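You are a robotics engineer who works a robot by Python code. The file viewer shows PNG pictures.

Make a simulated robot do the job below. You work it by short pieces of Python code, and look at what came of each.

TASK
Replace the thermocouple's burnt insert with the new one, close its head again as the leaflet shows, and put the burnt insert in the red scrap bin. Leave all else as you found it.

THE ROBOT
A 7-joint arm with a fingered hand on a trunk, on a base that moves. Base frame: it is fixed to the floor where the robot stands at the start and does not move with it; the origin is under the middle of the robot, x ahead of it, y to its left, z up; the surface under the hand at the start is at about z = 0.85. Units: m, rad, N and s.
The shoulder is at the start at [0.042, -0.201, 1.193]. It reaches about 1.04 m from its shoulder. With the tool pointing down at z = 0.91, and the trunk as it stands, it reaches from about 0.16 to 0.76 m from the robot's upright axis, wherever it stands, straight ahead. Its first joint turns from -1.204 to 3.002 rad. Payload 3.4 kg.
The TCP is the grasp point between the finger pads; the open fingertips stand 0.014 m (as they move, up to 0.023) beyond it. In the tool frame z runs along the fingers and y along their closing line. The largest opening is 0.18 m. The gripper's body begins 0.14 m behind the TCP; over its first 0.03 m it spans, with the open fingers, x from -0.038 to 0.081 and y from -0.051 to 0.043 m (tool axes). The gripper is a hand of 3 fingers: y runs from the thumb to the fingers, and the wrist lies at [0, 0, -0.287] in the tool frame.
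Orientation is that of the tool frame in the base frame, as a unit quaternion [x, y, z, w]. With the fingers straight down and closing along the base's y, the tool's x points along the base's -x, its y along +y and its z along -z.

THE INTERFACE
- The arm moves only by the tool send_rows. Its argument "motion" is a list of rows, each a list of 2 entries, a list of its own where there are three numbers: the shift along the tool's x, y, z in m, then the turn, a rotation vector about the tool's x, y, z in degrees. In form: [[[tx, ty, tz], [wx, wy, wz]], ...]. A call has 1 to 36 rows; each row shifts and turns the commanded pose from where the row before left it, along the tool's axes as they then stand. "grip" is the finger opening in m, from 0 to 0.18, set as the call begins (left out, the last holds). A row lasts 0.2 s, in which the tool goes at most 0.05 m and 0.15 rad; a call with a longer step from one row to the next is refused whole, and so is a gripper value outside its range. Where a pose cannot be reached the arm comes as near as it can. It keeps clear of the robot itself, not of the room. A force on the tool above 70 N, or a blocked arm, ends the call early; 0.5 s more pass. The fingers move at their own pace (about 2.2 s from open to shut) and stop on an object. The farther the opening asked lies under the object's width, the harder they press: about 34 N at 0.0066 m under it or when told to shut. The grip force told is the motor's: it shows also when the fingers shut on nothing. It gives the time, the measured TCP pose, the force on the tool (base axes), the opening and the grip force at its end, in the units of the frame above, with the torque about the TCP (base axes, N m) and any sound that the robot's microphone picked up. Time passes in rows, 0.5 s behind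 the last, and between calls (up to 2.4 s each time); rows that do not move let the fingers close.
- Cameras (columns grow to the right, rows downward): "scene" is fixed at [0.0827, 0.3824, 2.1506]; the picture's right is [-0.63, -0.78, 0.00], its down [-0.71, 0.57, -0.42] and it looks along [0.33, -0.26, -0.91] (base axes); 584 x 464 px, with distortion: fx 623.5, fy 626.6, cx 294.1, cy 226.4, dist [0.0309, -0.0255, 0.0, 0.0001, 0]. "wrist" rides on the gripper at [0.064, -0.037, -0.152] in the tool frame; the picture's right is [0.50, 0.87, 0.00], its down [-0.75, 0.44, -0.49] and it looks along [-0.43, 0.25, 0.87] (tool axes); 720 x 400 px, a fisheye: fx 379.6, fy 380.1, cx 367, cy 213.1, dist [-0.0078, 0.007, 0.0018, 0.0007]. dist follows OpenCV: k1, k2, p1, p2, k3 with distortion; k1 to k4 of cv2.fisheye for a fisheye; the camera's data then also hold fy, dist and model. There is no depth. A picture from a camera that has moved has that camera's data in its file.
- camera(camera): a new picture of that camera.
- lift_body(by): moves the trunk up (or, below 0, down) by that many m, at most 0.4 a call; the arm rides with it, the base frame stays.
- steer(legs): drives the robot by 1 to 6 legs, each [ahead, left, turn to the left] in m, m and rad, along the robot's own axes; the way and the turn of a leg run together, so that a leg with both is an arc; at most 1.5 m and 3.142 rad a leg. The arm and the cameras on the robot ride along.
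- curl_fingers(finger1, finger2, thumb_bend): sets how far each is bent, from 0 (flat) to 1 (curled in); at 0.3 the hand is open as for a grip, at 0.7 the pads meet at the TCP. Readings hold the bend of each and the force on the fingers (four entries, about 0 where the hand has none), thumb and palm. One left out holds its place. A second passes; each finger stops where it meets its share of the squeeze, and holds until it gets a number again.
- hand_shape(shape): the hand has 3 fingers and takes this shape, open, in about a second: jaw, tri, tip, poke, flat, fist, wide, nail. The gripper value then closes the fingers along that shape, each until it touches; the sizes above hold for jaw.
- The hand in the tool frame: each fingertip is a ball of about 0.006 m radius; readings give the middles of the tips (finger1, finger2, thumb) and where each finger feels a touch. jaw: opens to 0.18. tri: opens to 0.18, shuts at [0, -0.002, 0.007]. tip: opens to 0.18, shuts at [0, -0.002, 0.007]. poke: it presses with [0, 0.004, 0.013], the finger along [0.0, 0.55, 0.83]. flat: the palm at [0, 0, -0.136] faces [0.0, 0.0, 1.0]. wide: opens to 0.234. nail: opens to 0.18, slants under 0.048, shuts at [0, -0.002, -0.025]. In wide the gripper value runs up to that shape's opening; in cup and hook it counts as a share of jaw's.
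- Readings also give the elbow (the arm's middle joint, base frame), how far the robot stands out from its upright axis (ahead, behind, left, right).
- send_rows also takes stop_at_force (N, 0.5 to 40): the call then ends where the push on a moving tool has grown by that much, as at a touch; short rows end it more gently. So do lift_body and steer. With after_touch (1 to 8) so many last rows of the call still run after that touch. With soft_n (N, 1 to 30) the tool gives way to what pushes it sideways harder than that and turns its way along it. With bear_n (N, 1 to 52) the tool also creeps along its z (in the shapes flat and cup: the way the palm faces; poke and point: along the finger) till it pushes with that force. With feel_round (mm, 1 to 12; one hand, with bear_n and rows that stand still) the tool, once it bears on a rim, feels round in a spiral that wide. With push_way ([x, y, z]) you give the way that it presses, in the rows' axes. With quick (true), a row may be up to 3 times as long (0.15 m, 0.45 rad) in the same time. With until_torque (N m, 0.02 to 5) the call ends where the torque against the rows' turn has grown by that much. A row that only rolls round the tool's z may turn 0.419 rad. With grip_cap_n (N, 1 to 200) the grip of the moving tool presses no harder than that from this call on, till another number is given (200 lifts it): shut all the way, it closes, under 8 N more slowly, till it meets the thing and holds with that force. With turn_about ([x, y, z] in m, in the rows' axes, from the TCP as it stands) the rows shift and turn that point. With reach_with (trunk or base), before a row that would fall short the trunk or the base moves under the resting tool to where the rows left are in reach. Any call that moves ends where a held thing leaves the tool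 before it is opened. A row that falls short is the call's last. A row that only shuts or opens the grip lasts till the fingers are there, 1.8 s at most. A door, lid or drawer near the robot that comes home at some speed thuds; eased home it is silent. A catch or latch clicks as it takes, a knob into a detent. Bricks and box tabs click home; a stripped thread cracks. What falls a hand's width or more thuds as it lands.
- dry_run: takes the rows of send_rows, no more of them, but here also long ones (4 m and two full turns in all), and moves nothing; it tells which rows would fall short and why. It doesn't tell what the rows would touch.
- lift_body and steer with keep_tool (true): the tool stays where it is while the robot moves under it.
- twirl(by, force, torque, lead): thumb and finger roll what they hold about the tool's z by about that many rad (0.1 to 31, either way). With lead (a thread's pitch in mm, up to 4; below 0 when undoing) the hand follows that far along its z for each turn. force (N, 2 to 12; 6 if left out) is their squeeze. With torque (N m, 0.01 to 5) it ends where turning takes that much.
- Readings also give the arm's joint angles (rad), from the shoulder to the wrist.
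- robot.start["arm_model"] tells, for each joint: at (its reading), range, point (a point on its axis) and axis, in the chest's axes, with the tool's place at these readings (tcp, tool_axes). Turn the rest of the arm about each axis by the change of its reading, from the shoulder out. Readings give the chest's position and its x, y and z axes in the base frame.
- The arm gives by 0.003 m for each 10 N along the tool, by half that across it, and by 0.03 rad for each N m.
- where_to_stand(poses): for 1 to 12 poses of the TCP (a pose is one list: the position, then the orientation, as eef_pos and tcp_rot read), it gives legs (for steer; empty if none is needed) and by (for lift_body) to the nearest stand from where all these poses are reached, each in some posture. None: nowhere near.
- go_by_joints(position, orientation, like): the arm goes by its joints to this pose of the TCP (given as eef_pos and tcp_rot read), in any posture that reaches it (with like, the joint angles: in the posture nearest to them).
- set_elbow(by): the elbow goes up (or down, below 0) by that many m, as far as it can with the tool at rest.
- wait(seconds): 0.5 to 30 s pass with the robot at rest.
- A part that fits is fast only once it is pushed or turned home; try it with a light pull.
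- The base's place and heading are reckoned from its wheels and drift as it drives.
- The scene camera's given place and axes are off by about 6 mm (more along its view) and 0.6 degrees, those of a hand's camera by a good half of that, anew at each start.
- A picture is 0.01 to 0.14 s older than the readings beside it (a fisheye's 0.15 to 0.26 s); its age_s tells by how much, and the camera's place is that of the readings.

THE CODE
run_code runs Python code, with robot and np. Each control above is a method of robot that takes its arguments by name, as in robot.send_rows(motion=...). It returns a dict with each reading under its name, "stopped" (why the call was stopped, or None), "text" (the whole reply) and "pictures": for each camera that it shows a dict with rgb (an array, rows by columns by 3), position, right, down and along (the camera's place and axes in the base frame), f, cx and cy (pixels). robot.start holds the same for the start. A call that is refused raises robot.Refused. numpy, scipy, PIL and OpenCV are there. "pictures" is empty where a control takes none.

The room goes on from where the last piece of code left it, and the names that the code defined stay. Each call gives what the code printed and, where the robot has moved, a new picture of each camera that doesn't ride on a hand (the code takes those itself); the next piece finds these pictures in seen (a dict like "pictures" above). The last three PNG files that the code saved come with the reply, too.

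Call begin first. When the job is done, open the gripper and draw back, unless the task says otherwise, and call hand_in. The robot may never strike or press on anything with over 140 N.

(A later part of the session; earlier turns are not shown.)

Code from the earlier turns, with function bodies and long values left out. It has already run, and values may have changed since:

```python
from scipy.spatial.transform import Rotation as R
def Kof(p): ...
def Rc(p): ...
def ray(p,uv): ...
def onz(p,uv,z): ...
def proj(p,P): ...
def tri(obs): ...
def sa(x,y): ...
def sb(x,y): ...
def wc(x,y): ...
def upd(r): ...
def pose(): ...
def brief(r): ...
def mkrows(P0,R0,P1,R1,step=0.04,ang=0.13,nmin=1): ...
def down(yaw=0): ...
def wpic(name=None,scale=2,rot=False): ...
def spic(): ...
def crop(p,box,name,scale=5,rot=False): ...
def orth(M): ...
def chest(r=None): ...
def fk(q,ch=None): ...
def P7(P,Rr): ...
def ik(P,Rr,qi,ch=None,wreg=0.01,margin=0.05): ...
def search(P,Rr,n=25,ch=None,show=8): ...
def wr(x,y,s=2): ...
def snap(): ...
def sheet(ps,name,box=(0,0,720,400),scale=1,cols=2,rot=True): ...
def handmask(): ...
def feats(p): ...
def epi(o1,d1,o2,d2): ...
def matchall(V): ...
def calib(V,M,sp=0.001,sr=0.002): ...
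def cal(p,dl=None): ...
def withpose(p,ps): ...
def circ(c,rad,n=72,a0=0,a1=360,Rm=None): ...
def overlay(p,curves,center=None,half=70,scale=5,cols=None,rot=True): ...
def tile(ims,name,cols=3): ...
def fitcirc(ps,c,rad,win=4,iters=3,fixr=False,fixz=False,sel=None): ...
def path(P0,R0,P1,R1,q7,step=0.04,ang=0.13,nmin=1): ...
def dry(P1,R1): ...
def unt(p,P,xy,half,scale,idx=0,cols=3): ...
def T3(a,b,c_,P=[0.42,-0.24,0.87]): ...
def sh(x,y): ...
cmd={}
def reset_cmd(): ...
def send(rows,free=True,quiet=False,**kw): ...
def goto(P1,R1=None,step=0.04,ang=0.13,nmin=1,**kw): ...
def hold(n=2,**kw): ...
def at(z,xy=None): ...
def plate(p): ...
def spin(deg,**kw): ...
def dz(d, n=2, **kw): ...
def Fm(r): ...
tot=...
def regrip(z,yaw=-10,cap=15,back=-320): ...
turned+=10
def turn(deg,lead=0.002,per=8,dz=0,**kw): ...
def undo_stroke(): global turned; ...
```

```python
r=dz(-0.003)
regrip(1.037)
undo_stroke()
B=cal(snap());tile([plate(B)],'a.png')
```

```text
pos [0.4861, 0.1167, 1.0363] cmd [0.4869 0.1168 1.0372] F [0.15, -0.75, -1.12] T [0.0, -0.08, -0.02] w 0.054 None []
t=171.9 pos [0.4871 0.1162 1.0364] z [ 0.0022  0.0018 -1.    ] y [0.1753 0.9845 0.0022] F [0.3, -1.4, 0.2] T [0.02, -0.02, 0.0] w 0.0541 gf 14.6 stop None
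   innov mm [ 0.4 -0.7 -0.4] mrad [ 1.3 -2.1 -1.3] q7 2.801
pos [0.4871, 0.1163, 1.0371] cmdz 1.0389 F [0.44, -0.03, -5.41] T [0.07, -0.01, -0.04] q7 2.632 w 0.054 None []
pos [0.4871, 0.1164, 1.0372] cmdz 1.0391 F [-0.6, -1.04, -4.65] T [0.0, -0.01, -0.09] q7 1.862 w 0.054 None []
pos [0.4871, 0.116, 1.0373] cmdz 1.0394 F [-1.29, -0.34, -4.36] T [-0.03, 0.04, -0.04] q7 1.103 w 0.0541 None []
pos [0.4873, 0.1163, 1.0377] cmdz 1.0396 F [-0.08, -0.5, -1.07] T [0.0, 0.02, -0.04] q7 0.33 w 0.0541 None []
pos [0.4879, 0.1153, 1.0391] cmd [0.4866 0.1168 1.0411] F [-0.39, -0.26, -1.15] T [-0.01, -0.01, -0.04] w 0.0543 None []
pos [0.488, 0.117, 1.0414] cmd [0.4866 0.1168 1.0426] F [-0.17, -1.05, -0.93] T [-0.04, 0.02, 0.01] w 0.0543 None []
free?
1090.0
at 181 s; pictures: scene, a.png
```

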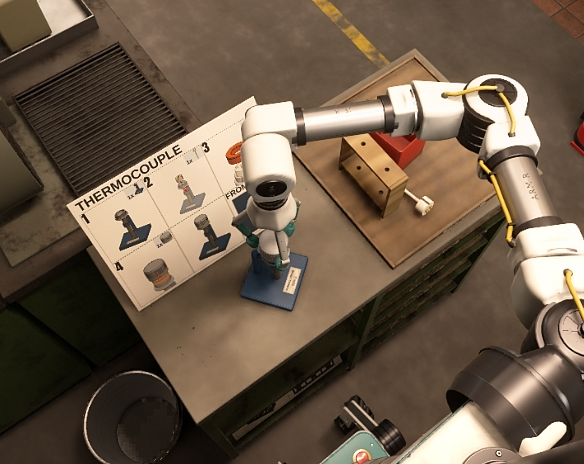

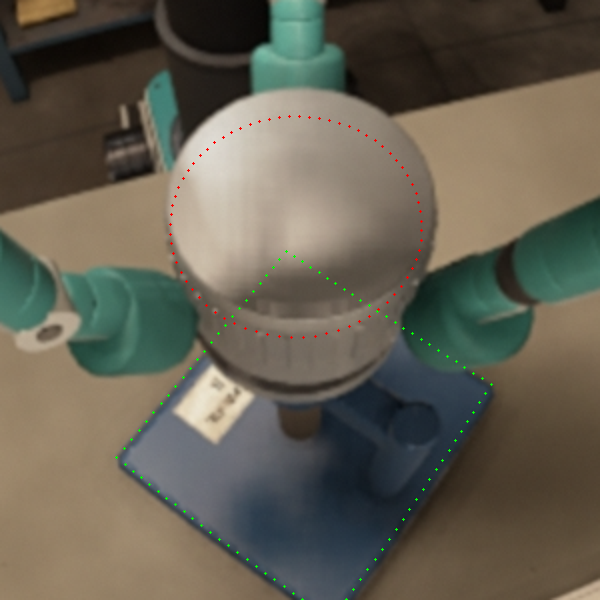

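```python
CAP_YAW=132
for d in (0.008,0.012,0.015,0.03):
    r=dz(d,n=4)
    if Fm(r)[2]<-4: raise RuntimeError('pull')
CAPXY=np.array([0.42,0.28])
dry(at(0.88,CAPXY),down(CAP_YAW))
r=goto(at(1.11,CAPXY),down(CAP_YAW))
B=cal(snap());sheet([B],'a.png',scale=2,cols=1)
S=spic();crop(S,(220,190,340,320),'b.png',8)
```

```text
pos [0.4873, 0.1176, 1.0491] cmd [0.4866 0.1168 1.0506] F [0.05, 0.06, -1.07] T [0.01, 0.0, -0.04] w 0.0543 None []
pos [0.4869, 0.1179, 1.0612] cmd [0.4866 0.1168 1.0626] F [-0.09, 0.03, -0.95] T [-0.01, 0.01, 0.02] w 0.0543 None []
pos [0.4868, 0.1161, 1.0744] cmd [0.4866 0.1168 1.0776] F [-0.04, -0.13, -1.05] T [0.0, -0.04, 0.01] w 0.0543 None []
pos [0.4872, 0.117, 1.1063] cmd [0.4866 0.1168 1.1076] F [0.06, -0.17, -0.91] T [0.0, 0.02, -0.02] w 0.054 None []
every row is in reach
t=188.6 pos [0.4209 0.2815 1.1075] z [ 0. -0. -1.] y [-0.7432 -0.669   0.    ] F [-0.1, 0.2, -1.3] T [0.01, 0.0, -0.03] w 0.054 gf 15.0 stop None
   innov mm [ 0.9  1.5 -2.5] mrad [ 0.  -0.  -0.1] q7 0.689
at 189 s; pictures: scene, a.png, b.png
```

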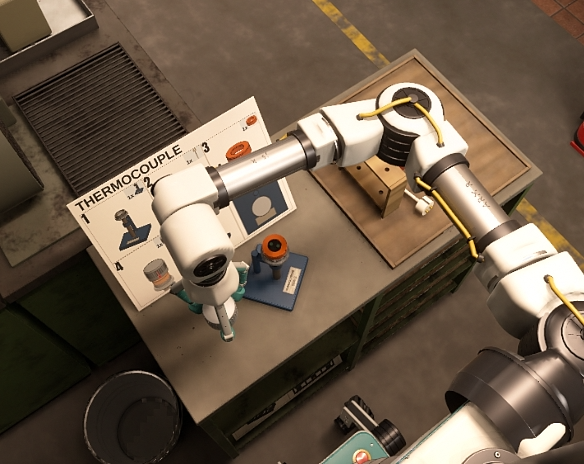

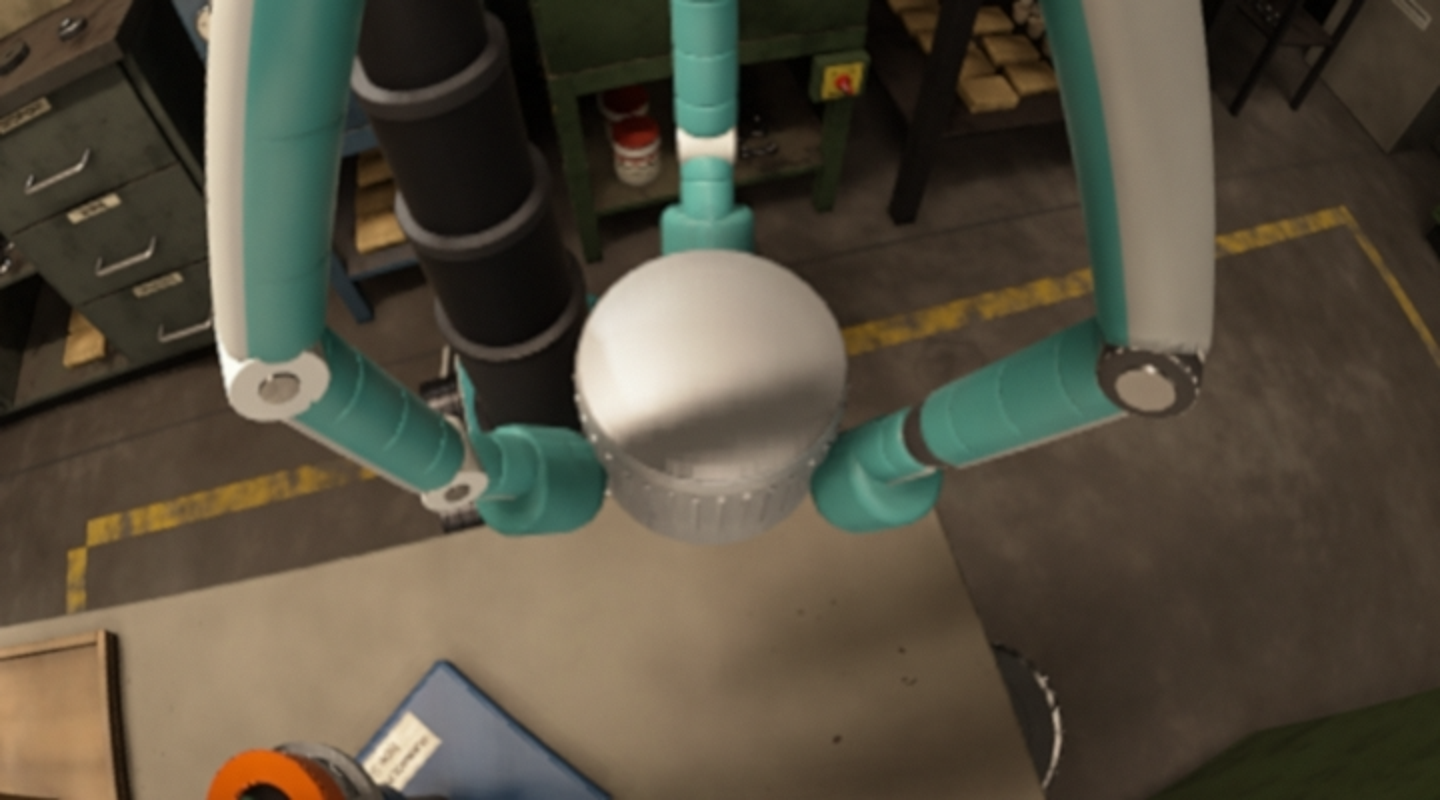

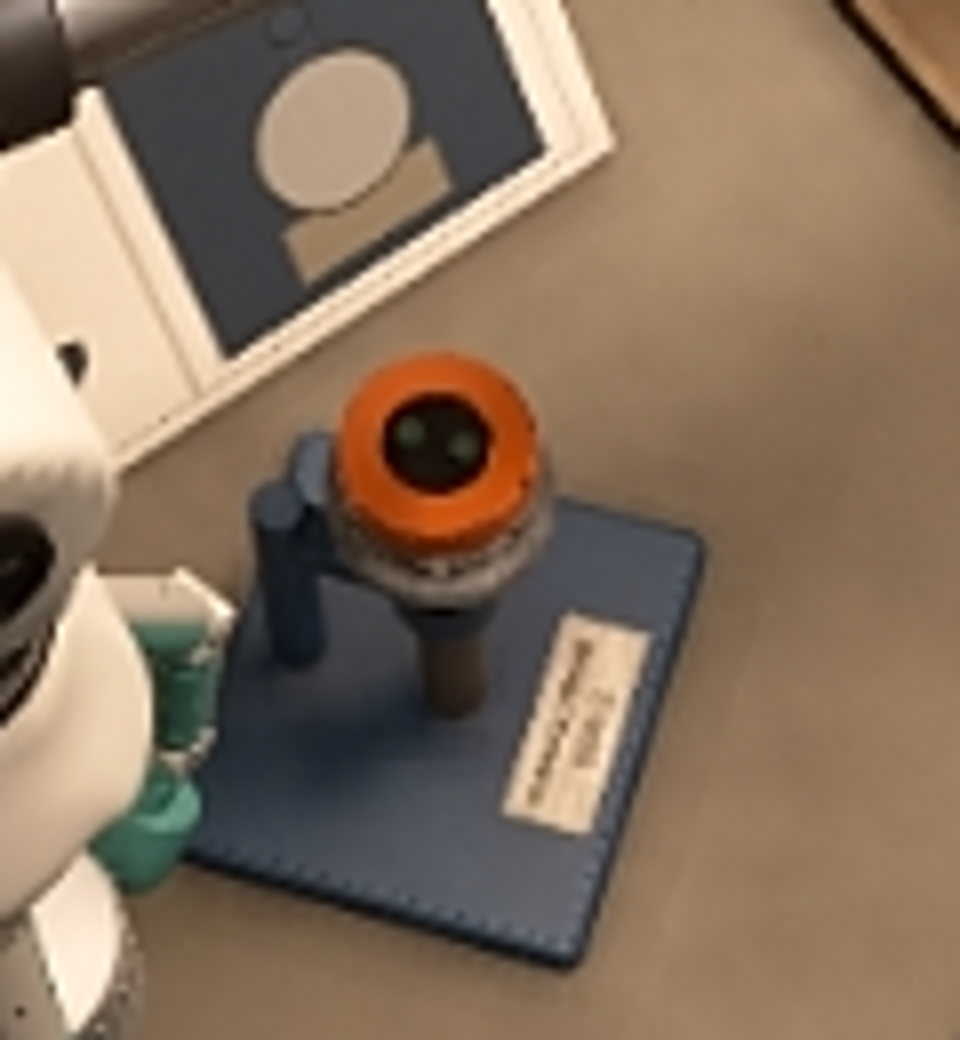

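```python
r=goto(at(0.90,CAPXY),down(CAP_YAW),step=0.03)
r=goto(at(0.865,CAPXY),down(CAP_YAW),step=0.002,stop_at_force=3,free=False)
print(r['text'])
```

```text
t=191.1 pos [0.4193 0.2791 0.8955] z [ 0.0016  0.0037 -1.    ] y [-0.742  -0.6704 -0.0037] F [0.4, 0.2, -1.1] T [-0.03, 0.0, 0.0] w 0.054 gf 14.7 stop None
   innov mm [-0.7 -0.9 -4.5] mrad [ 3.7 -1.6  1.7] q7 0.623
t=194.9 pos [0.4195 0.2801 0.8718] z [ 0.0016  0.0037 -1.    ] y [-0.7432 -0.669  -0.0037] F [1.2, 0.7, -0.3] T [-0.01, -0.01, 0.0] w 0.054 gf 15.3 stop stopped in row 16: the force on the tool changed by as much as was asked; the commanded pose now lies on the row's line, as far along as the tool got
   innov mm [-0.5  0.1  6.8] mrad [ 3.7 -1.6 -0.1] q7 0.607
clock: 194.9
eef_pos: [0.4195, 0.2801, 0.8718]
tcp_rot: [0.914, -0.407, 0.0, -0.002]
ft_force: [1.2, 0.7, -0.3]
ft_torque: [-0.01, -0.01, 0.0]
gripper_width: 0.054
grip_force: 15.3
shape: tip
bend: [0.59, 0.59, 0.58]
finger forces: [12.8, 14.2, 0.0, 0.1, 15.7, 0.0]
fingertips: [[0.028, 0.0145, 0.0058], [-0.028, 0.0158, 0.0073], [-0.0004, -0.0341, 0.0067]]
touch: [[0.0248, 0.0132, 0.0065], [-0.0243, 0.013, 0.0079], [-0.0002, -0.0297, 0.0067]]
joint angles: [1.197, 0.248, -1.691, 1.527, -1.936, 1.349, 0.607]
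elbow: [0.3726, -0.0632, 1.2506]
joints allow a turn about the tool's z of: [2.967, -3.665]
trunk travel left (down, up): [-0.498, 0.045]
robot x, y, heading: [-0.0002, 0.2009, 0.001]
stands out: [0.53, 0.268, 0.266, 0.337]
chest position: [0.0039, 0.1991, 1.391]
chest axes: [[1.0, -0.0011, -0.0041], [0.0011, 1.0, 0.0023], [0.0041, -0.0023, 1.0]]
stopped in row 16: the force on the tool changed by as much as was asked; the commanded pose now lies on the row's line, as far along as the tool got
at 195 s; pictures: scene
```

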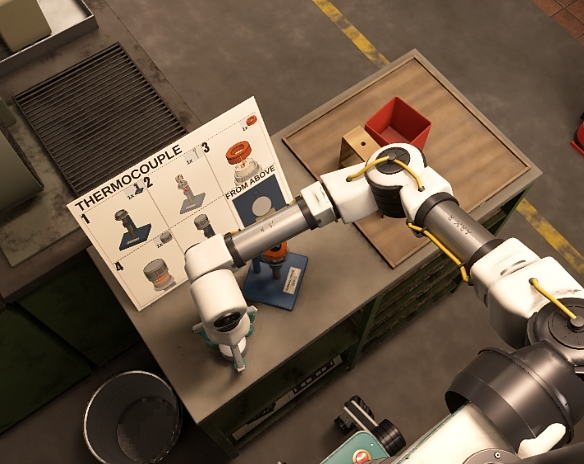

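```python
CAP_Z=0.8718
r=hold(3,grip=0.09)
r=goto(at(0.94,CAPXY),down(CAP_YAW),step=0.02)
CAPV=cal(snap())
r=goto(at(1.11,CAPXY),down(CAP_YAW))
r=goto(at(1.10),down(CAP_YAW),grip=0.12)
HV=[]
for yaw in [132,12,252]:
    if yaw==252: r=goto(at(1.07),down(132),quiet=True)
    r=goto(at(1.07),down(yaw));HV.append(cal(snap()))
tile([overlay(p,[[at(1.03)]],half=80,scale=4) for p in HV]+[overlay(CAPV,[circ(at(0.888,CAPXY),0.0277)],half=80,scale=4)],'a.png',cols=2)
```

```text
t=196.6 pos [0.4197 0.2799 0.8716] z [ 0.0008  0.0018 -1.    ] y [-0.7432 -0.669  -0.0018] F [-0.5, 0.7, -0.3] T [0.02, -0.01, 0.03] w 0.0894 gf 0.0 stop None
   innov mm [ 0.2 -0.2 -0.2] mrad [-1.8  0.8  0. ] q7 0.607
t=198.0 pos [0.4204 0.2804 0.94  ] z [-0.0008 -0.0018 -1.    ] y [-0.7408 -0.6718  0.0018] F [0.8, -0.1, -1.1] T [0.01, -0.02, 0.0] w 0.0894 gf 0.0 stop None
   innov mm [ 0.4  0.4 -0. ] mrad [-1.8  0.8  3.5] q7 0.639
t=200.1 pos [0.4183 0.2796 1.1114] z [-0.0026 -0.001  -1.    ] y [-0.7408 -0.6718  0.0026] F [0.4, -0.5, -0.8] T [0.01, 0.03, -0.01] w 0.0894 gf 0.0 stop None
   innov mm [-1.7 -0.4  1.4] mrad [-1.   2.6  3.5] q7 0.693
t=201.8 pos [0.4883 0.1178 1.1021] z [-0.0035 -0.0028 -1.    ] y [-0.7467 -0.6651  0.0045] F [0.4, -0.3, 0.4] T [0.02, -0.01, 0.03] w 0.1192 gf 0.0 stop None
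   innov mm [1.5 0.8 2.1] mrad [-2.8  3.5 -5.4] q7 0.347
t=202.6 pos [0.4865 0.1178 1.0703] z [-0.0016 -0.0036 -1.    ] y [-0.748  -0.6637  0.0036] F [0.2, -0.9, 1.0] T [-0.01, -0.01, 0.0] w 0.1193 gf 0.0 stop None
   innov mm [-0.3  0.8  0.3] mrad [-3.7  1.6 -7.2] q7 0.346
t=207.0 pos [0.4877 0.116  1.0689] z [ 0.0018  0.0022 -1.    ] y [-0.2089  0.9779  0.0018] F [0.2, 0.5, 0.5] T [0.0, 0.03, 0.01] w 0.1193 gf 0.1 stop None
   innov mm [ 0.9 -1.  -1.1] mrad [ 2.2 -1.8  1. ] q7 2.426
t=215.3 pos [0.4867 0.1158 1.07  ] z [ 0.  0. -1.] y [ 0.9512 -0.3087  0.    ] F [0.0, -0.6, -0.4] T [0.01, -0.02, 0.03] w 0.1193 gf 0.0 stop None
   innov mm [-0.1 -1.2  0. ] mrad [-0.  -0.   0.4] q7 -1.754
at 216 s; pictures: scene, a.png
```

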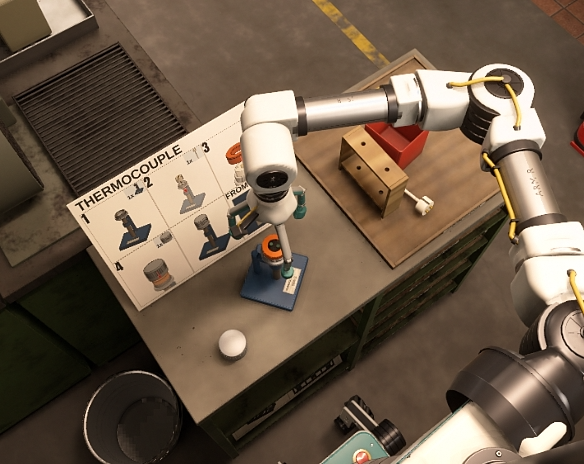

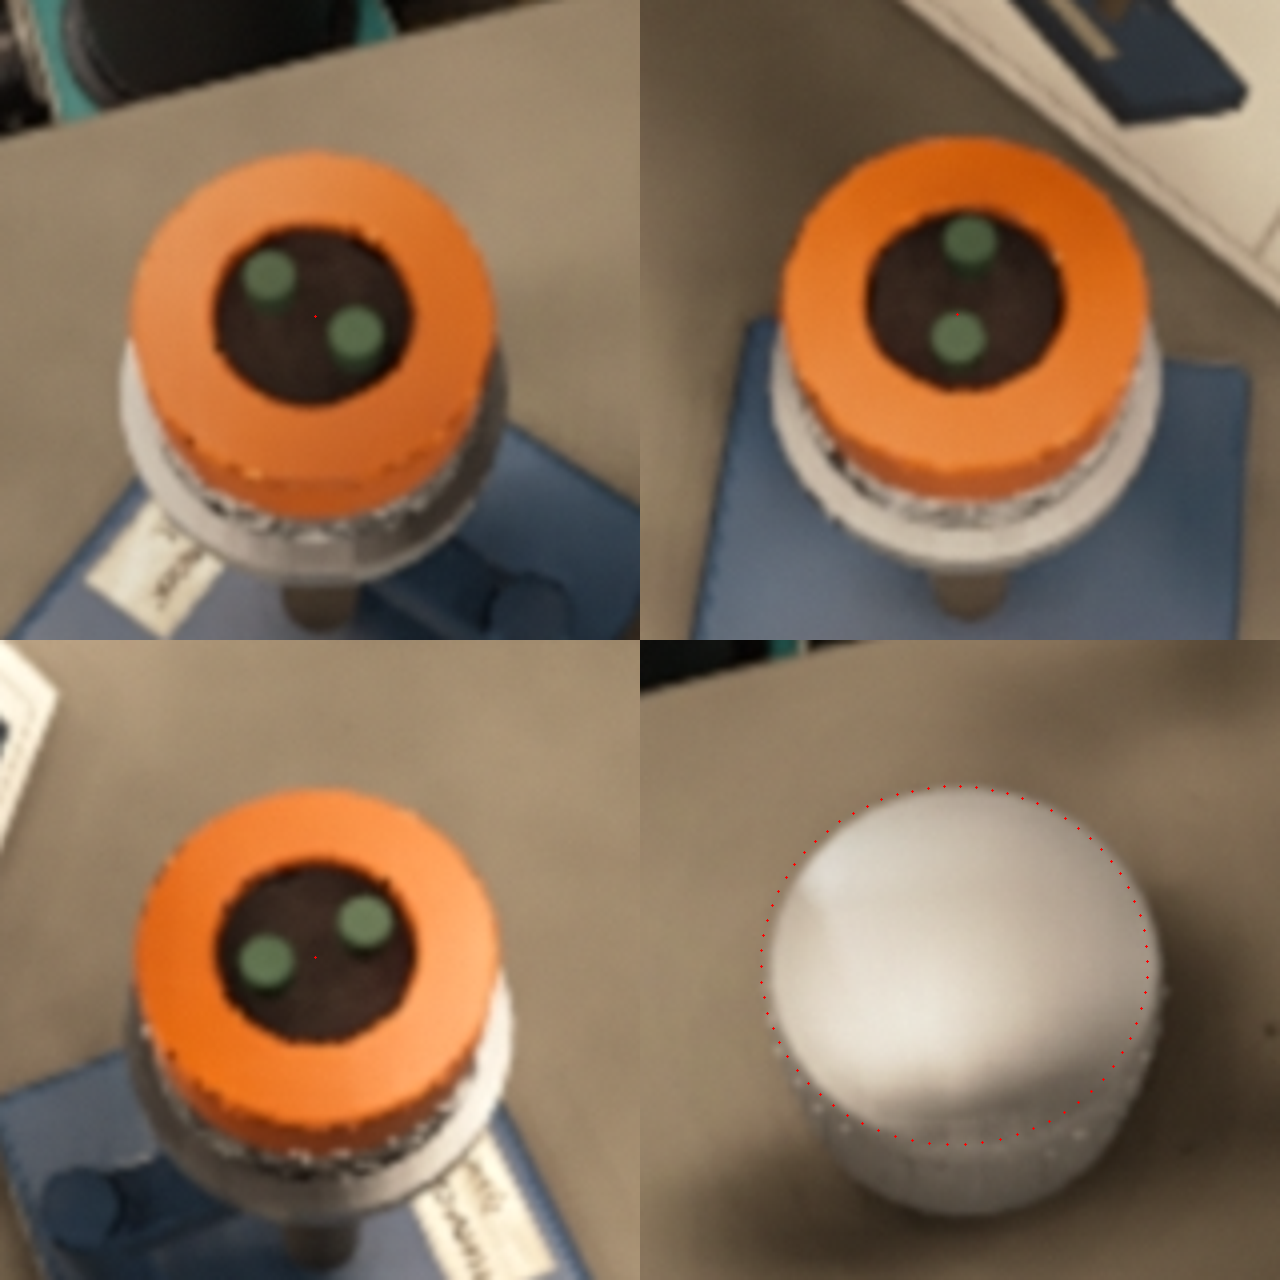

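```python
print('outer',fitcirc(HV,at(1.031),0.0235,win=3))
print('inner',fitcirc(HV,at(1.031),0.013,win=3))
t1=tri([(p,unt(p,at(1.03),q,80,4)) for p,q in zip(HV,[(268,275),(958,338),(365,921)])]);t2=tri([(p,unt(p,at(1.03),q,80,4)) for p,q in zip(HV,[(356,332),(970,240),(266,961)])])
print(t1,t2,np.degrees(np.arctan2(*(t2[0]-t1[0])[1::-1])))
r=goto(at(1.10),down(150),quiet=True)
r=goto(at(1.10),down(60),quiet=True)
Rs=R.from_euler('x',52,degrees=True)*down(60)
PS=np.array([0.487,0.075,1.06])
def sideview(P=PS):
    goto([0.487,0.075,1.11],Rs,quiet=True,grip=0.15);goto(P,Rs)
    p=cal(snap());return p
SV1=sideview()
def ladder(p,zs,rad,half=90,scale=5): return overlay(p,[circ(at(z),rad,90) for z in zs],center=proj(p,at(1.015))[0],half=half,scale=scale)
tile([ladder(SV1,[1.031,1.021,1.011,1.001],0.0235),overlay(SV1,[[at(1.015)]],half=90,scale=5)],'a.png')
```

```text
outer (array([0.4867, 0.1166, 1.0322]), np.float64(0.024319735358338663), np.float64(0.00017001891346988401), 194)
inner (array([0.4869, 0.1166, 1.0318]), np.float64(0.013552550729560691), np.float64(0.0001402307051126487), 209)
(array([0.4816, 0.1127, 1.0361]), array([0.0005, 0.0008, 0.0009])) (array([0.4931, 0.121 , 1.0361]), array([0.0004, 0.0008, 0.0008])) 35.67854582908562
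t=225.3 pos [0.4862 0.0739 1.0602] z [-0.0012  0.7883 -0.6153] y [-0.8665  0.3063  0.3941] F [0.4, 0.2, 0.3] T [-0.02, 0.02, 0.01] w 0.151 gf 0.2 stop None
   innov mm [-0.8 -1.1  0.2] mrad [ 0.4 -0.   1.6] q7 0.675
at 226 s; pictures: scene, a.png
```

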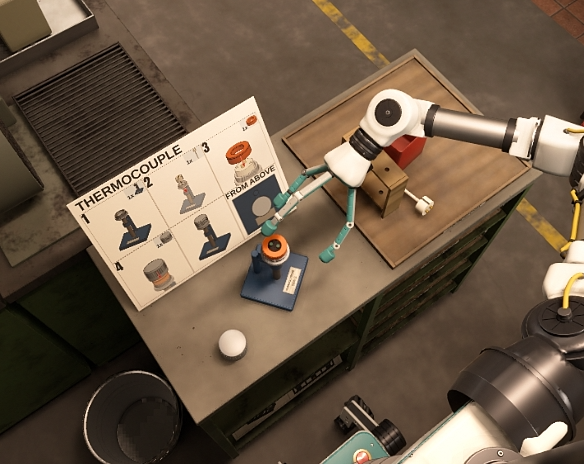

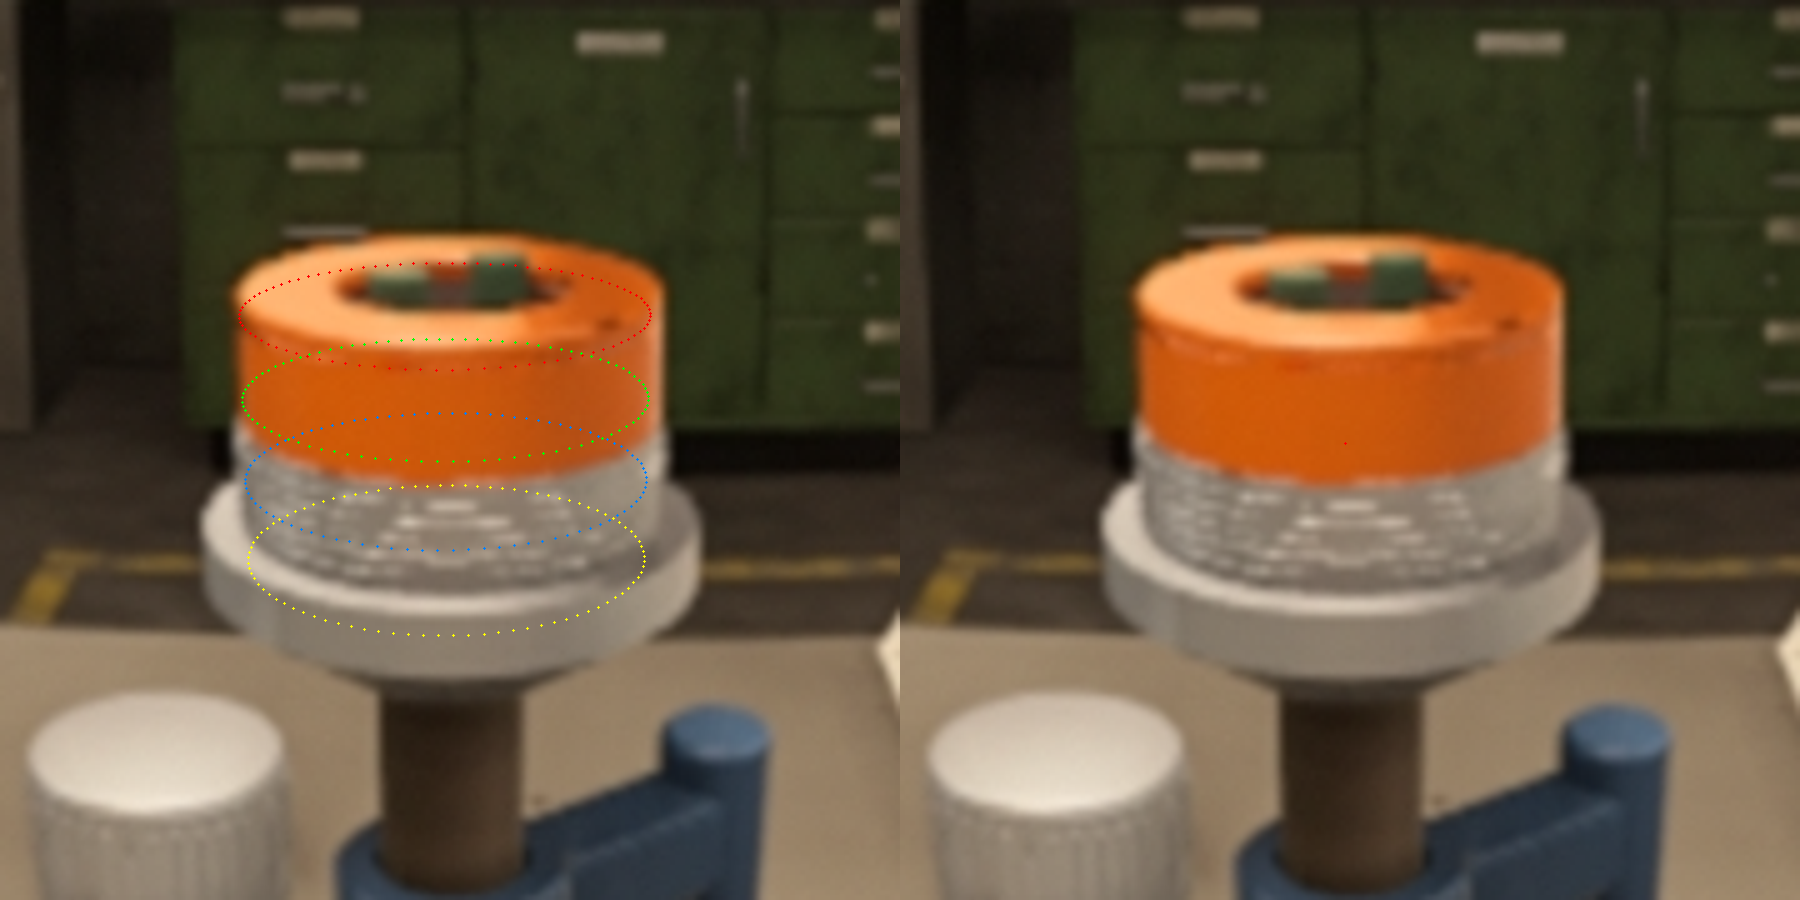

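```python
goto([0.487,0.075,1.11],Rs,quiet=True)
goto(at(1.10),down(60),quiet=True,grip=0.075)
goto(at(1.06),down(60))
goto(at(1.0335),down(60),step=0.01)
hold(2,grip=0.058,quiet=True)
r=hold(5,grip=0.0,grip_cap_n=8);print(r['finger forces'],r['touch'])
for d in (0.002,0.003,0.005,0.01):
    r=dz(d,n=3)
    if Fm(r)[2]<-5: break
B=cal(snap());tile([overlay(B,[[at(1.03)]],half=120,scale=4)],'a.png')
```

```text
t=229.6 pos [0.4872 0.1182 1.0591] z [-0.0017 -0.001  -1.    ] y [-0.8669  0.4985  0.001 ] F [-0.1, 0.5, 0.4] T [0.02, -0.02, -0.02] w 0.0742 gf 0.0 stop None
   innov mm [ 0.4  1.2 -0.9] mrad [-1.   1.7  1.8] q7 1.592
t=230.7 pos [0.4881 0.1177 1.0342] z [-0.0017 -0.001  -1.    ] y [-0.8669  0.4985  0.001 ] F [-0.2, 0.1, 0.0] T [0.01, -0.01, 0.02] w 0.0742 gf 0.1 stop None
   innov mm [1.3 0.7 0.7] mrad [-1.   1.7  1.8] q7 1.587
t=233.5 pos [0.4881 0.1176 1.0338] z [-0.0017 -0.001  -1.    ] y [-0.8669  0.4985  0.001 ] F [0.2, 0.3, 0.6] T [-0.03, 0.03, 0.01] w 0.0443 gf 8.5 stop None
   innov mm [1.  0.4 0.1] mrad [-0.7  1.3  1.3] q7 1.587
[8.1, 7.1, 0.0, 0.0, 7.9, 0.1] [[0.0213, 0.0116, 0.0062], [-0.0196, 0.0125, 0.0067], [0.0011, -0.0254, 0.007]]
pos [0.4884, 0.1172, 1.0343] cmd [0.4871 0.1172 1.0357] F [-0.5, 0.98, -3.25] T [0.0, 0.03, 0.04] w 0.0443 None []
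pos [0.4869, 0.1161, 1.0391] cmd [0.4871 0.1172 1.0387] F [-0.31, 0.15, 0.02] T [0.05, 0.0, -0.04] w 0.0443 None ['heard: pop']
pos [0.4872, 0.117, 1.0436] cmd [0.4871 0.1172 1.0437] F [0.18, 0.24, -0.12] T [-0.03, 0.02, 0.0] w 0.0444 None []
pos [0.4865, 0.1161, 1.0538] cmd [0.4871 0.1172 1.0537] F [0.39, -0.48, -0.06] T [0.02, -0.02, 0.01] w 0.0444 None []
at 239 s; pictures: scene, a.png
```

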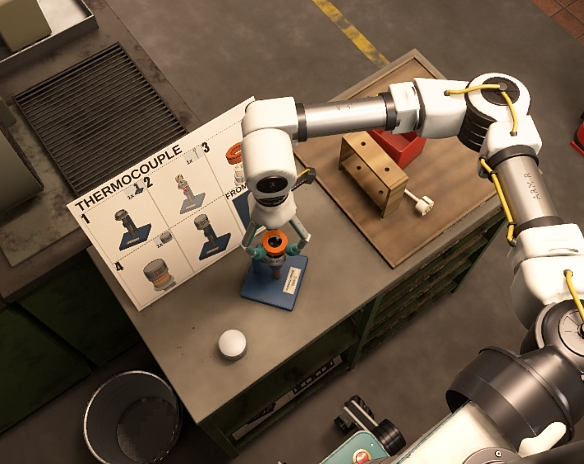

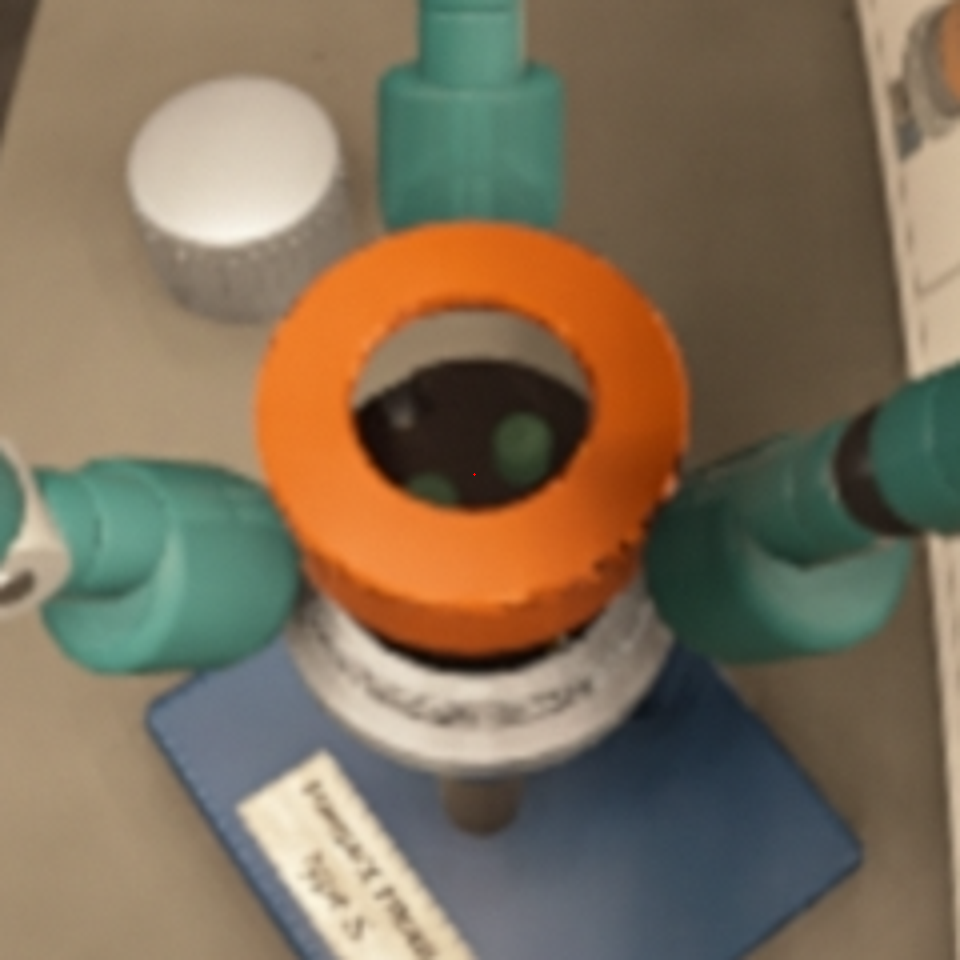

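```python
RING_HELD=B
RINGXY=np.array([0.40,-0.025])
goto(at(1.09),down(60),quiet=True)
goto(at(1.09,RINGXY),down(60),quiet=True)
goto(at(0.885,RINGXY),down(60),step=0.03)
r=goto(at(0.855,RINGXY),down(60),step=0.002,stop_at_force=2.5,free=False)
print(r['finger forces'],r['touch'],r['fingertips'])
B=cal(snap());tile([overlay(B,[[B['tcp']]],half=120,scale=4)],'a.png')
```

```text
t=243.9 pos [ 0.3993 -0.0255  0.8857] z [-0.001   0.0017 -1.    ] y [-0.866   0.5     0.0017] F [0.2, -0.2, -0.4] T [-0.03, 0.01, -0.04] w 0.0442 gf 8.1 stop None
   innov mm [-0.7 -0.5  0.7] mrad [1.7 1.  0. ] q7 1.449
t=247.0 pos [ 0.3987 -0.0245  0.8643] z [-0.001   0.0017 -1.    ] y [-0.866   0.5     0.0017] F [-0.5, -0.2, 0.8] T [0.02, 0.0, -0.01] w 0.0453 gf 8.2 stop stopped in row 13: the force on the tool changed by as much as was asked; the commanded pose now lies on the row's line, as far along as the tool got
   innov mm [-1.3  0.5  9.3] mrad [1.7 1.  0. ] q7 1.442
[9.0, 7.6, 0.1, 0.0, 7.6, 0.0] [[0.0213, 0.0135, 0.0076], [-0.0204, 0.0117, 0.0072], [-0.0004, -0.024, 0.0063]] [[0.0239, 0.0158, 0.007], [-0.0232, 0.0148, 0.0071], [0.0003, -0.028, 0.0057]]
at 247 s; pictures: scene, a.png
```

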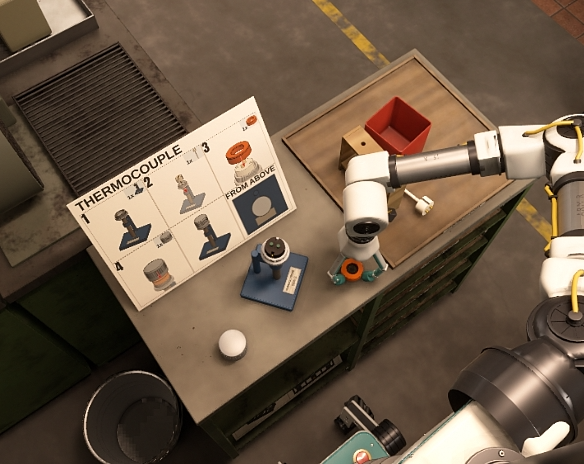

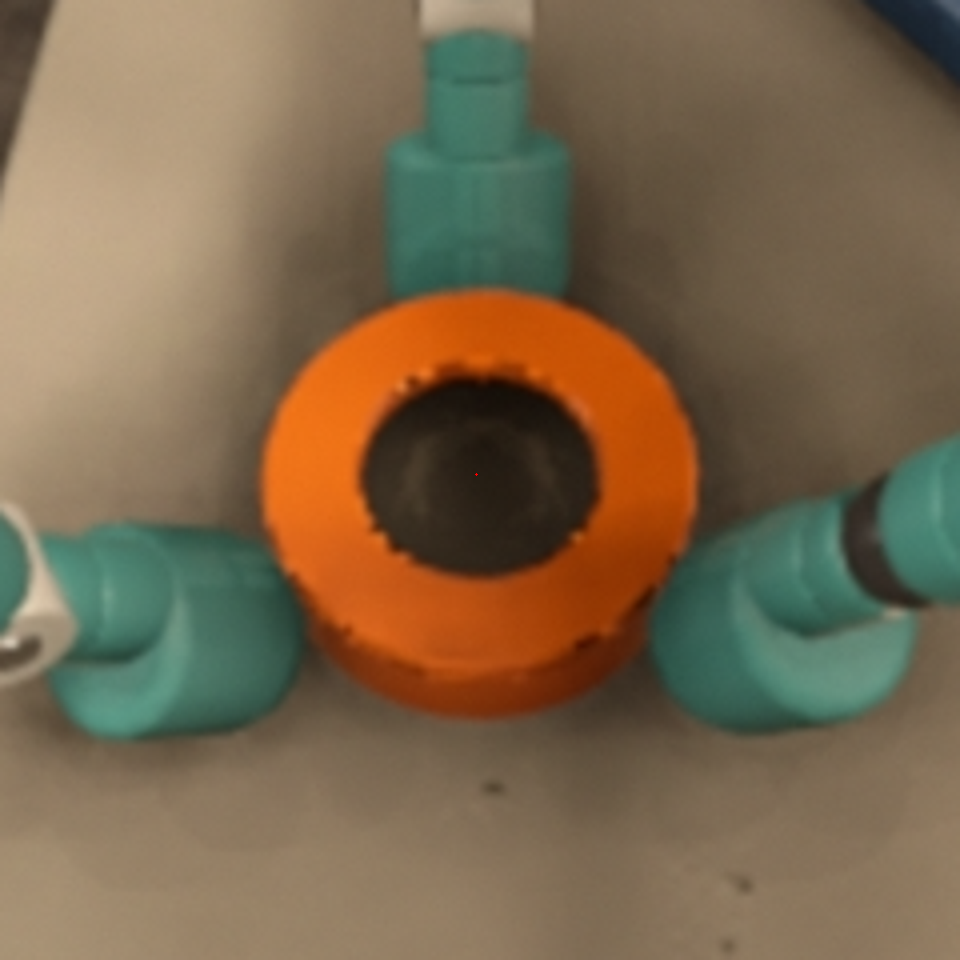

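```python
RING_Z=0.8643
hold(3,grip=0.07)
goto(at(0.92,RINGXY),down(60),step=0.015)
RINGV=cal(snap())
goto(at(1.09,RINGXY),down(60),quiet=True,grip=0.11)
goto(at(1.09),down(60),quiet=True)
OV=[]
for yaw in [6,96,186]:
    r=goto(at(1.06),down(yaw));OV.append(cal(snap()))
goto(at(1.10),down(60),quiet=True)
SV2=sideview()
tile([overlay(p,[[at(1.03)]],half=80,scale=4) for p in OV]+[overlay(SV2,[[at(1.015)]],half=80,scale=4)],'a.png',cols=2)
```

```text
t=249.7 pos [ 0.3988 -0.0246  0.8643] z [-0.001   0.0017 -1.    ] y [-0.866   0.5     0.0017] F [1.3, -0.6, -0.1] T [0.01, -0.01, 0.02] w 0.0692 gf 0.1 stop None
   innov mm [ 0.1 -0.1  0. ] mrad [0. 0. 0.] q7 1.442
t=251.0 pos [ 0.3997 -0.0251  0.919 ] z [ 0.  0. -1.] y [-0.866  0.5    0.   ] F [-0.1, -1.0, 0.4] T [0.0, 0.02, 0.02] w 0.0694 gf 0.1 stop None
   innov mm [-0.3 -0.1 -1. ] mrad [-0. -0.  0.] q7 1.449
t=256.8 pos [0.4865 0.1171 1.0611] z [-0.0019 -0.0021 -1.    ] y [-0.1058  0.9944 -0.0019] F [-0.2, -0.2, 0.0] T [0.0, -0.01, -0.03] w 0.1102 gf 0.1 stop None
   innov mm [-0.3  0.1  1.1] mrad [-2.1  1.9  1.3] q7 2.531
t=260.4 pos [0.4877 0.1158 1.0611] z [ 0. -0. -1.] y [-0.9945 -0.1045  0.    ] F [0.0, -0.6, 0.6] T [0.01, 0.03, 0.01] w 0.1102 gf 0.1 stop None
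   innov mm [ 0.9 -1.2  1.1] mrad [-0.  0.  0.] q7 0.962
t=264.0 pos [0.4879 0.1172 1.0615] z [ 0.  0. -1.] y [ 0.1038 -0.9946  0.    ] F [0.2, 0.1, 0.4] T [0.0, -0.01, -0.01] w 0.1102 gf 0.1 stop None
   innov mm [1.1 0.2 1.5] mrad [-0.   0.  -0.7] q7 -0.602
t=271.4 pos [0.4869 0.0749 1.0587] z [ 0.0038  0.7894 -0.6138] y [-0.8653  0.3103  0.3937] F [1.3, 0.1, -0.6] T [-0.02, 0.01, -0.02] w 0.1509 gf 0.2 stop None
   innov mm [-0.1 -0.1 -1.3] mrad [ 2.3 -1.2 -4. ] q7 0.674
at 272 s; pictures: scene, a.png
```

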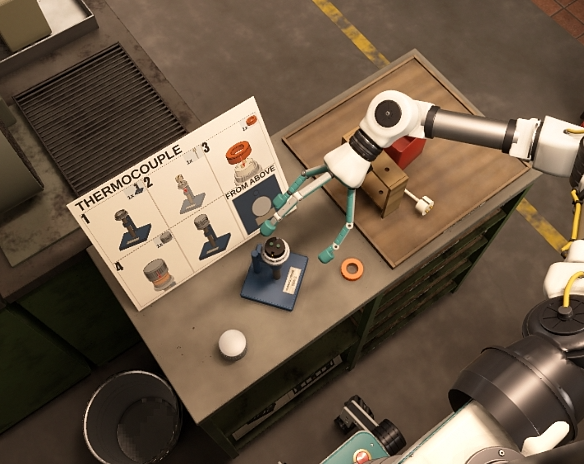

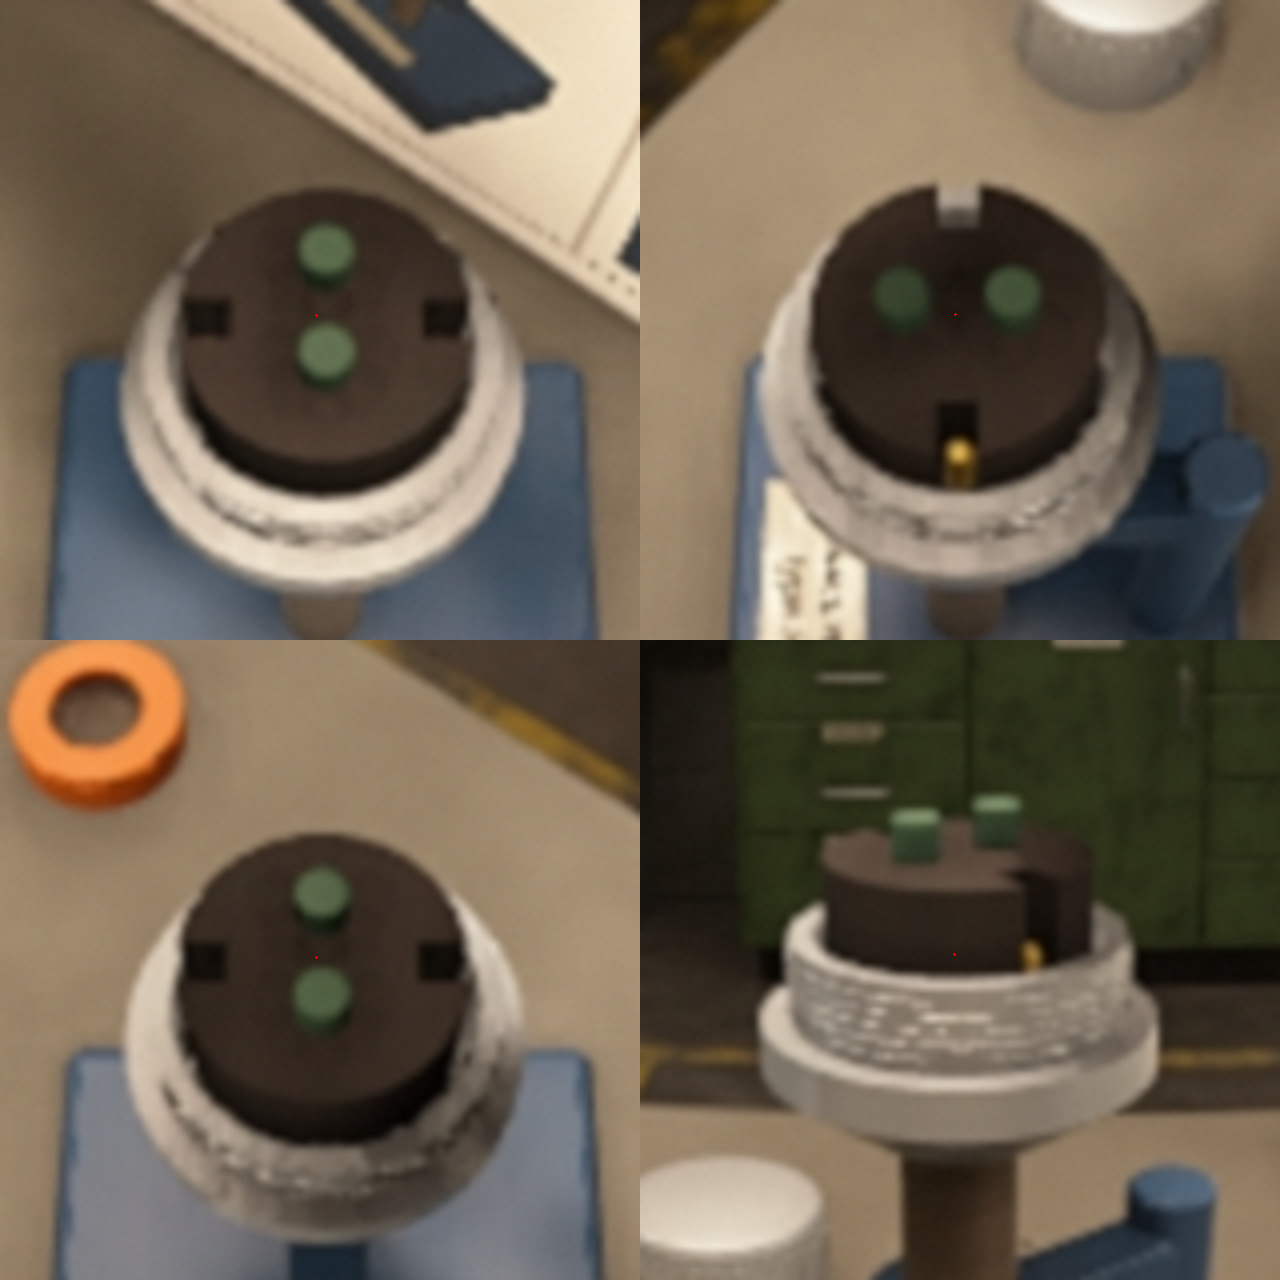

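```python
print('head',fitcirc(OV,at(1.030),0.0195,win=3))
goto([0.487,0.075,1.11],Rs,quiet=True)
goto([0.50,-0.05,1.12],down(60),quiet=True,grip=0.18)
BV=[]
for P,yaw in [([0.57,-0.29,1.08],60),([0.57,-0.29,1.08],-30),([0.57,-0.29,1.08],150)]:
    r=goto(P,down(yaw));BV.append(cal(snap()))
tile([overlay(p,[[[0.57,-0.29,0.95]]],half=130,scale=2) for p in BV],'a.png',cols=3)
```

```text
head (array([0.4867, 0.1177, 1.0288]), np.float64(0.019382461595893054), np.float64(0.00016384063371829502), 189)
t=276.9 pos [ 0.57   -0.2901  1.0817] z [-0.002   0.0035 -1.    ] y [-0.866   0.5     0.0035] F [-0.5, 0.5, -0.4] T [0.0, -0.04, 0.01] w 0.18 gf 0.0 stop None
   innov mm [-0.  -0.1  1.7] mrad [3.5 2.  0. ] q7 0.56
t=280.6 pos [ 0.5706 -0.2901  1.0799] z [-0.0014  0.0025 -1.    ] y [0.5019 0.8649 0.0014] F [-1.1, 0.0, -0.4] T [-0.01, 0.02, -0.02] w 0.18 gf 0.1 stop None
   innov mm [ 0.6 -0.1 -0.1] mrad [ 2.4  1.4 -2.2] q7 2.136
t=286.6 pos [ 0.5713 -0.2899  1.0806] z [-0.0014  0.0025 -1.    ] y [-0.5019 -0.8649 -0.0014] F [-0.4, 0.9, -0.6] T [0.03, -0.01, -0.02] w 0.18 gf 0.0 stop None
   innov mm [1.3 0.1 0.6] mrad [ 2.4  1.4 -2.2] q7 -1.005
at 287 s; pictures: scene, a.png
```

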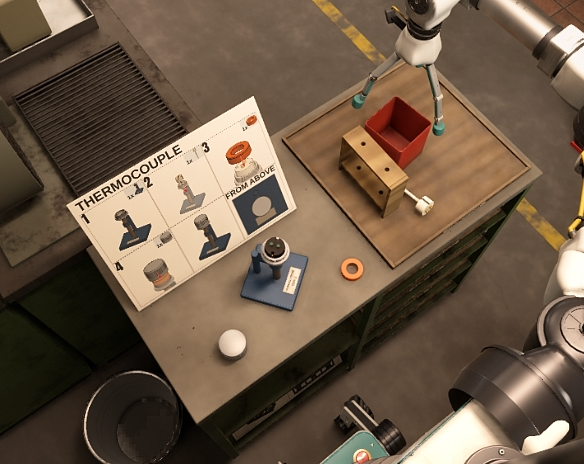

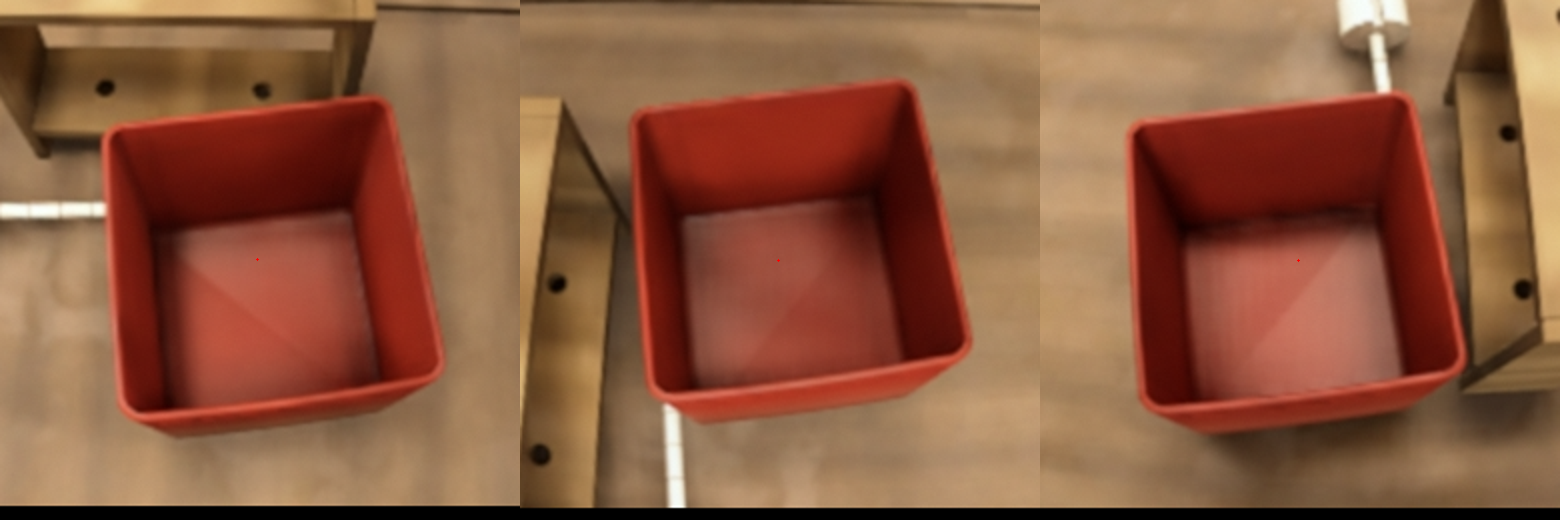

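```python
def TB(qs): return tri([(p,unt(p,[0.57,-0.29,0.95],q,130,2)) for p,q in zip(BV,qs) if q is not None])
print('x- y+',TB([(105,131),(655,401),(1408,93)]))
print('x+ y+',TB([(387,98),(632,113),(1465,369)]))
print('x+ y-',TB([(443,376),(911,80),(1144,411)]))
print('x- y-',TB([(123,418),(971,350),(1130,124)]))
print('floor x- y+',TB([(156,233),None,(1376,205)]))
print('floor x+ y+',TB([(351,209),(682,216),None]))
print('lower hole1',TB([(105,87),(540,454),(1509,133)]))
print('lower hole2',TB([(263,91),(557,283),(1523,289)]))
```

```text
x- y+ (array([ 0.5132, -0.2486,  0.9772]), array([0.0003, 0.001 , 0.0011]))
x+ y+ (array([ 0.6188, -0.2355,  0.9785]), array([0.0011, 0.0004, 0.001 ]))
x+ y- (array([ 0.6315, -0.3409,  0.9787]), array([0.0002, 0.0005, 0.0006]))
x- y- (array([ 0.5273, -0.3532,  0.9808]), array([0.0008, 0.0006, 0.001 ]))
floor x- y+ (array([ 0.5183, -0.2514,  0.8668]), array([0.0015, 0.0015]))
floor x+ y+ (array([ 0.6171, -0.2414,  0.8684]), array([0.0009, 0.0009]))
lower hole1 (array([ 0.4934, -0.1862,  0.899 ]), array([0.0002, 0.0008, 0.0009]))
lower hole2 (array([ 0.5726, -0.1884,  0.8981]), array([0.0008, 0.0008, 0.001 ]))
at 287 s; pictures: none, as the robot has not moved
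```

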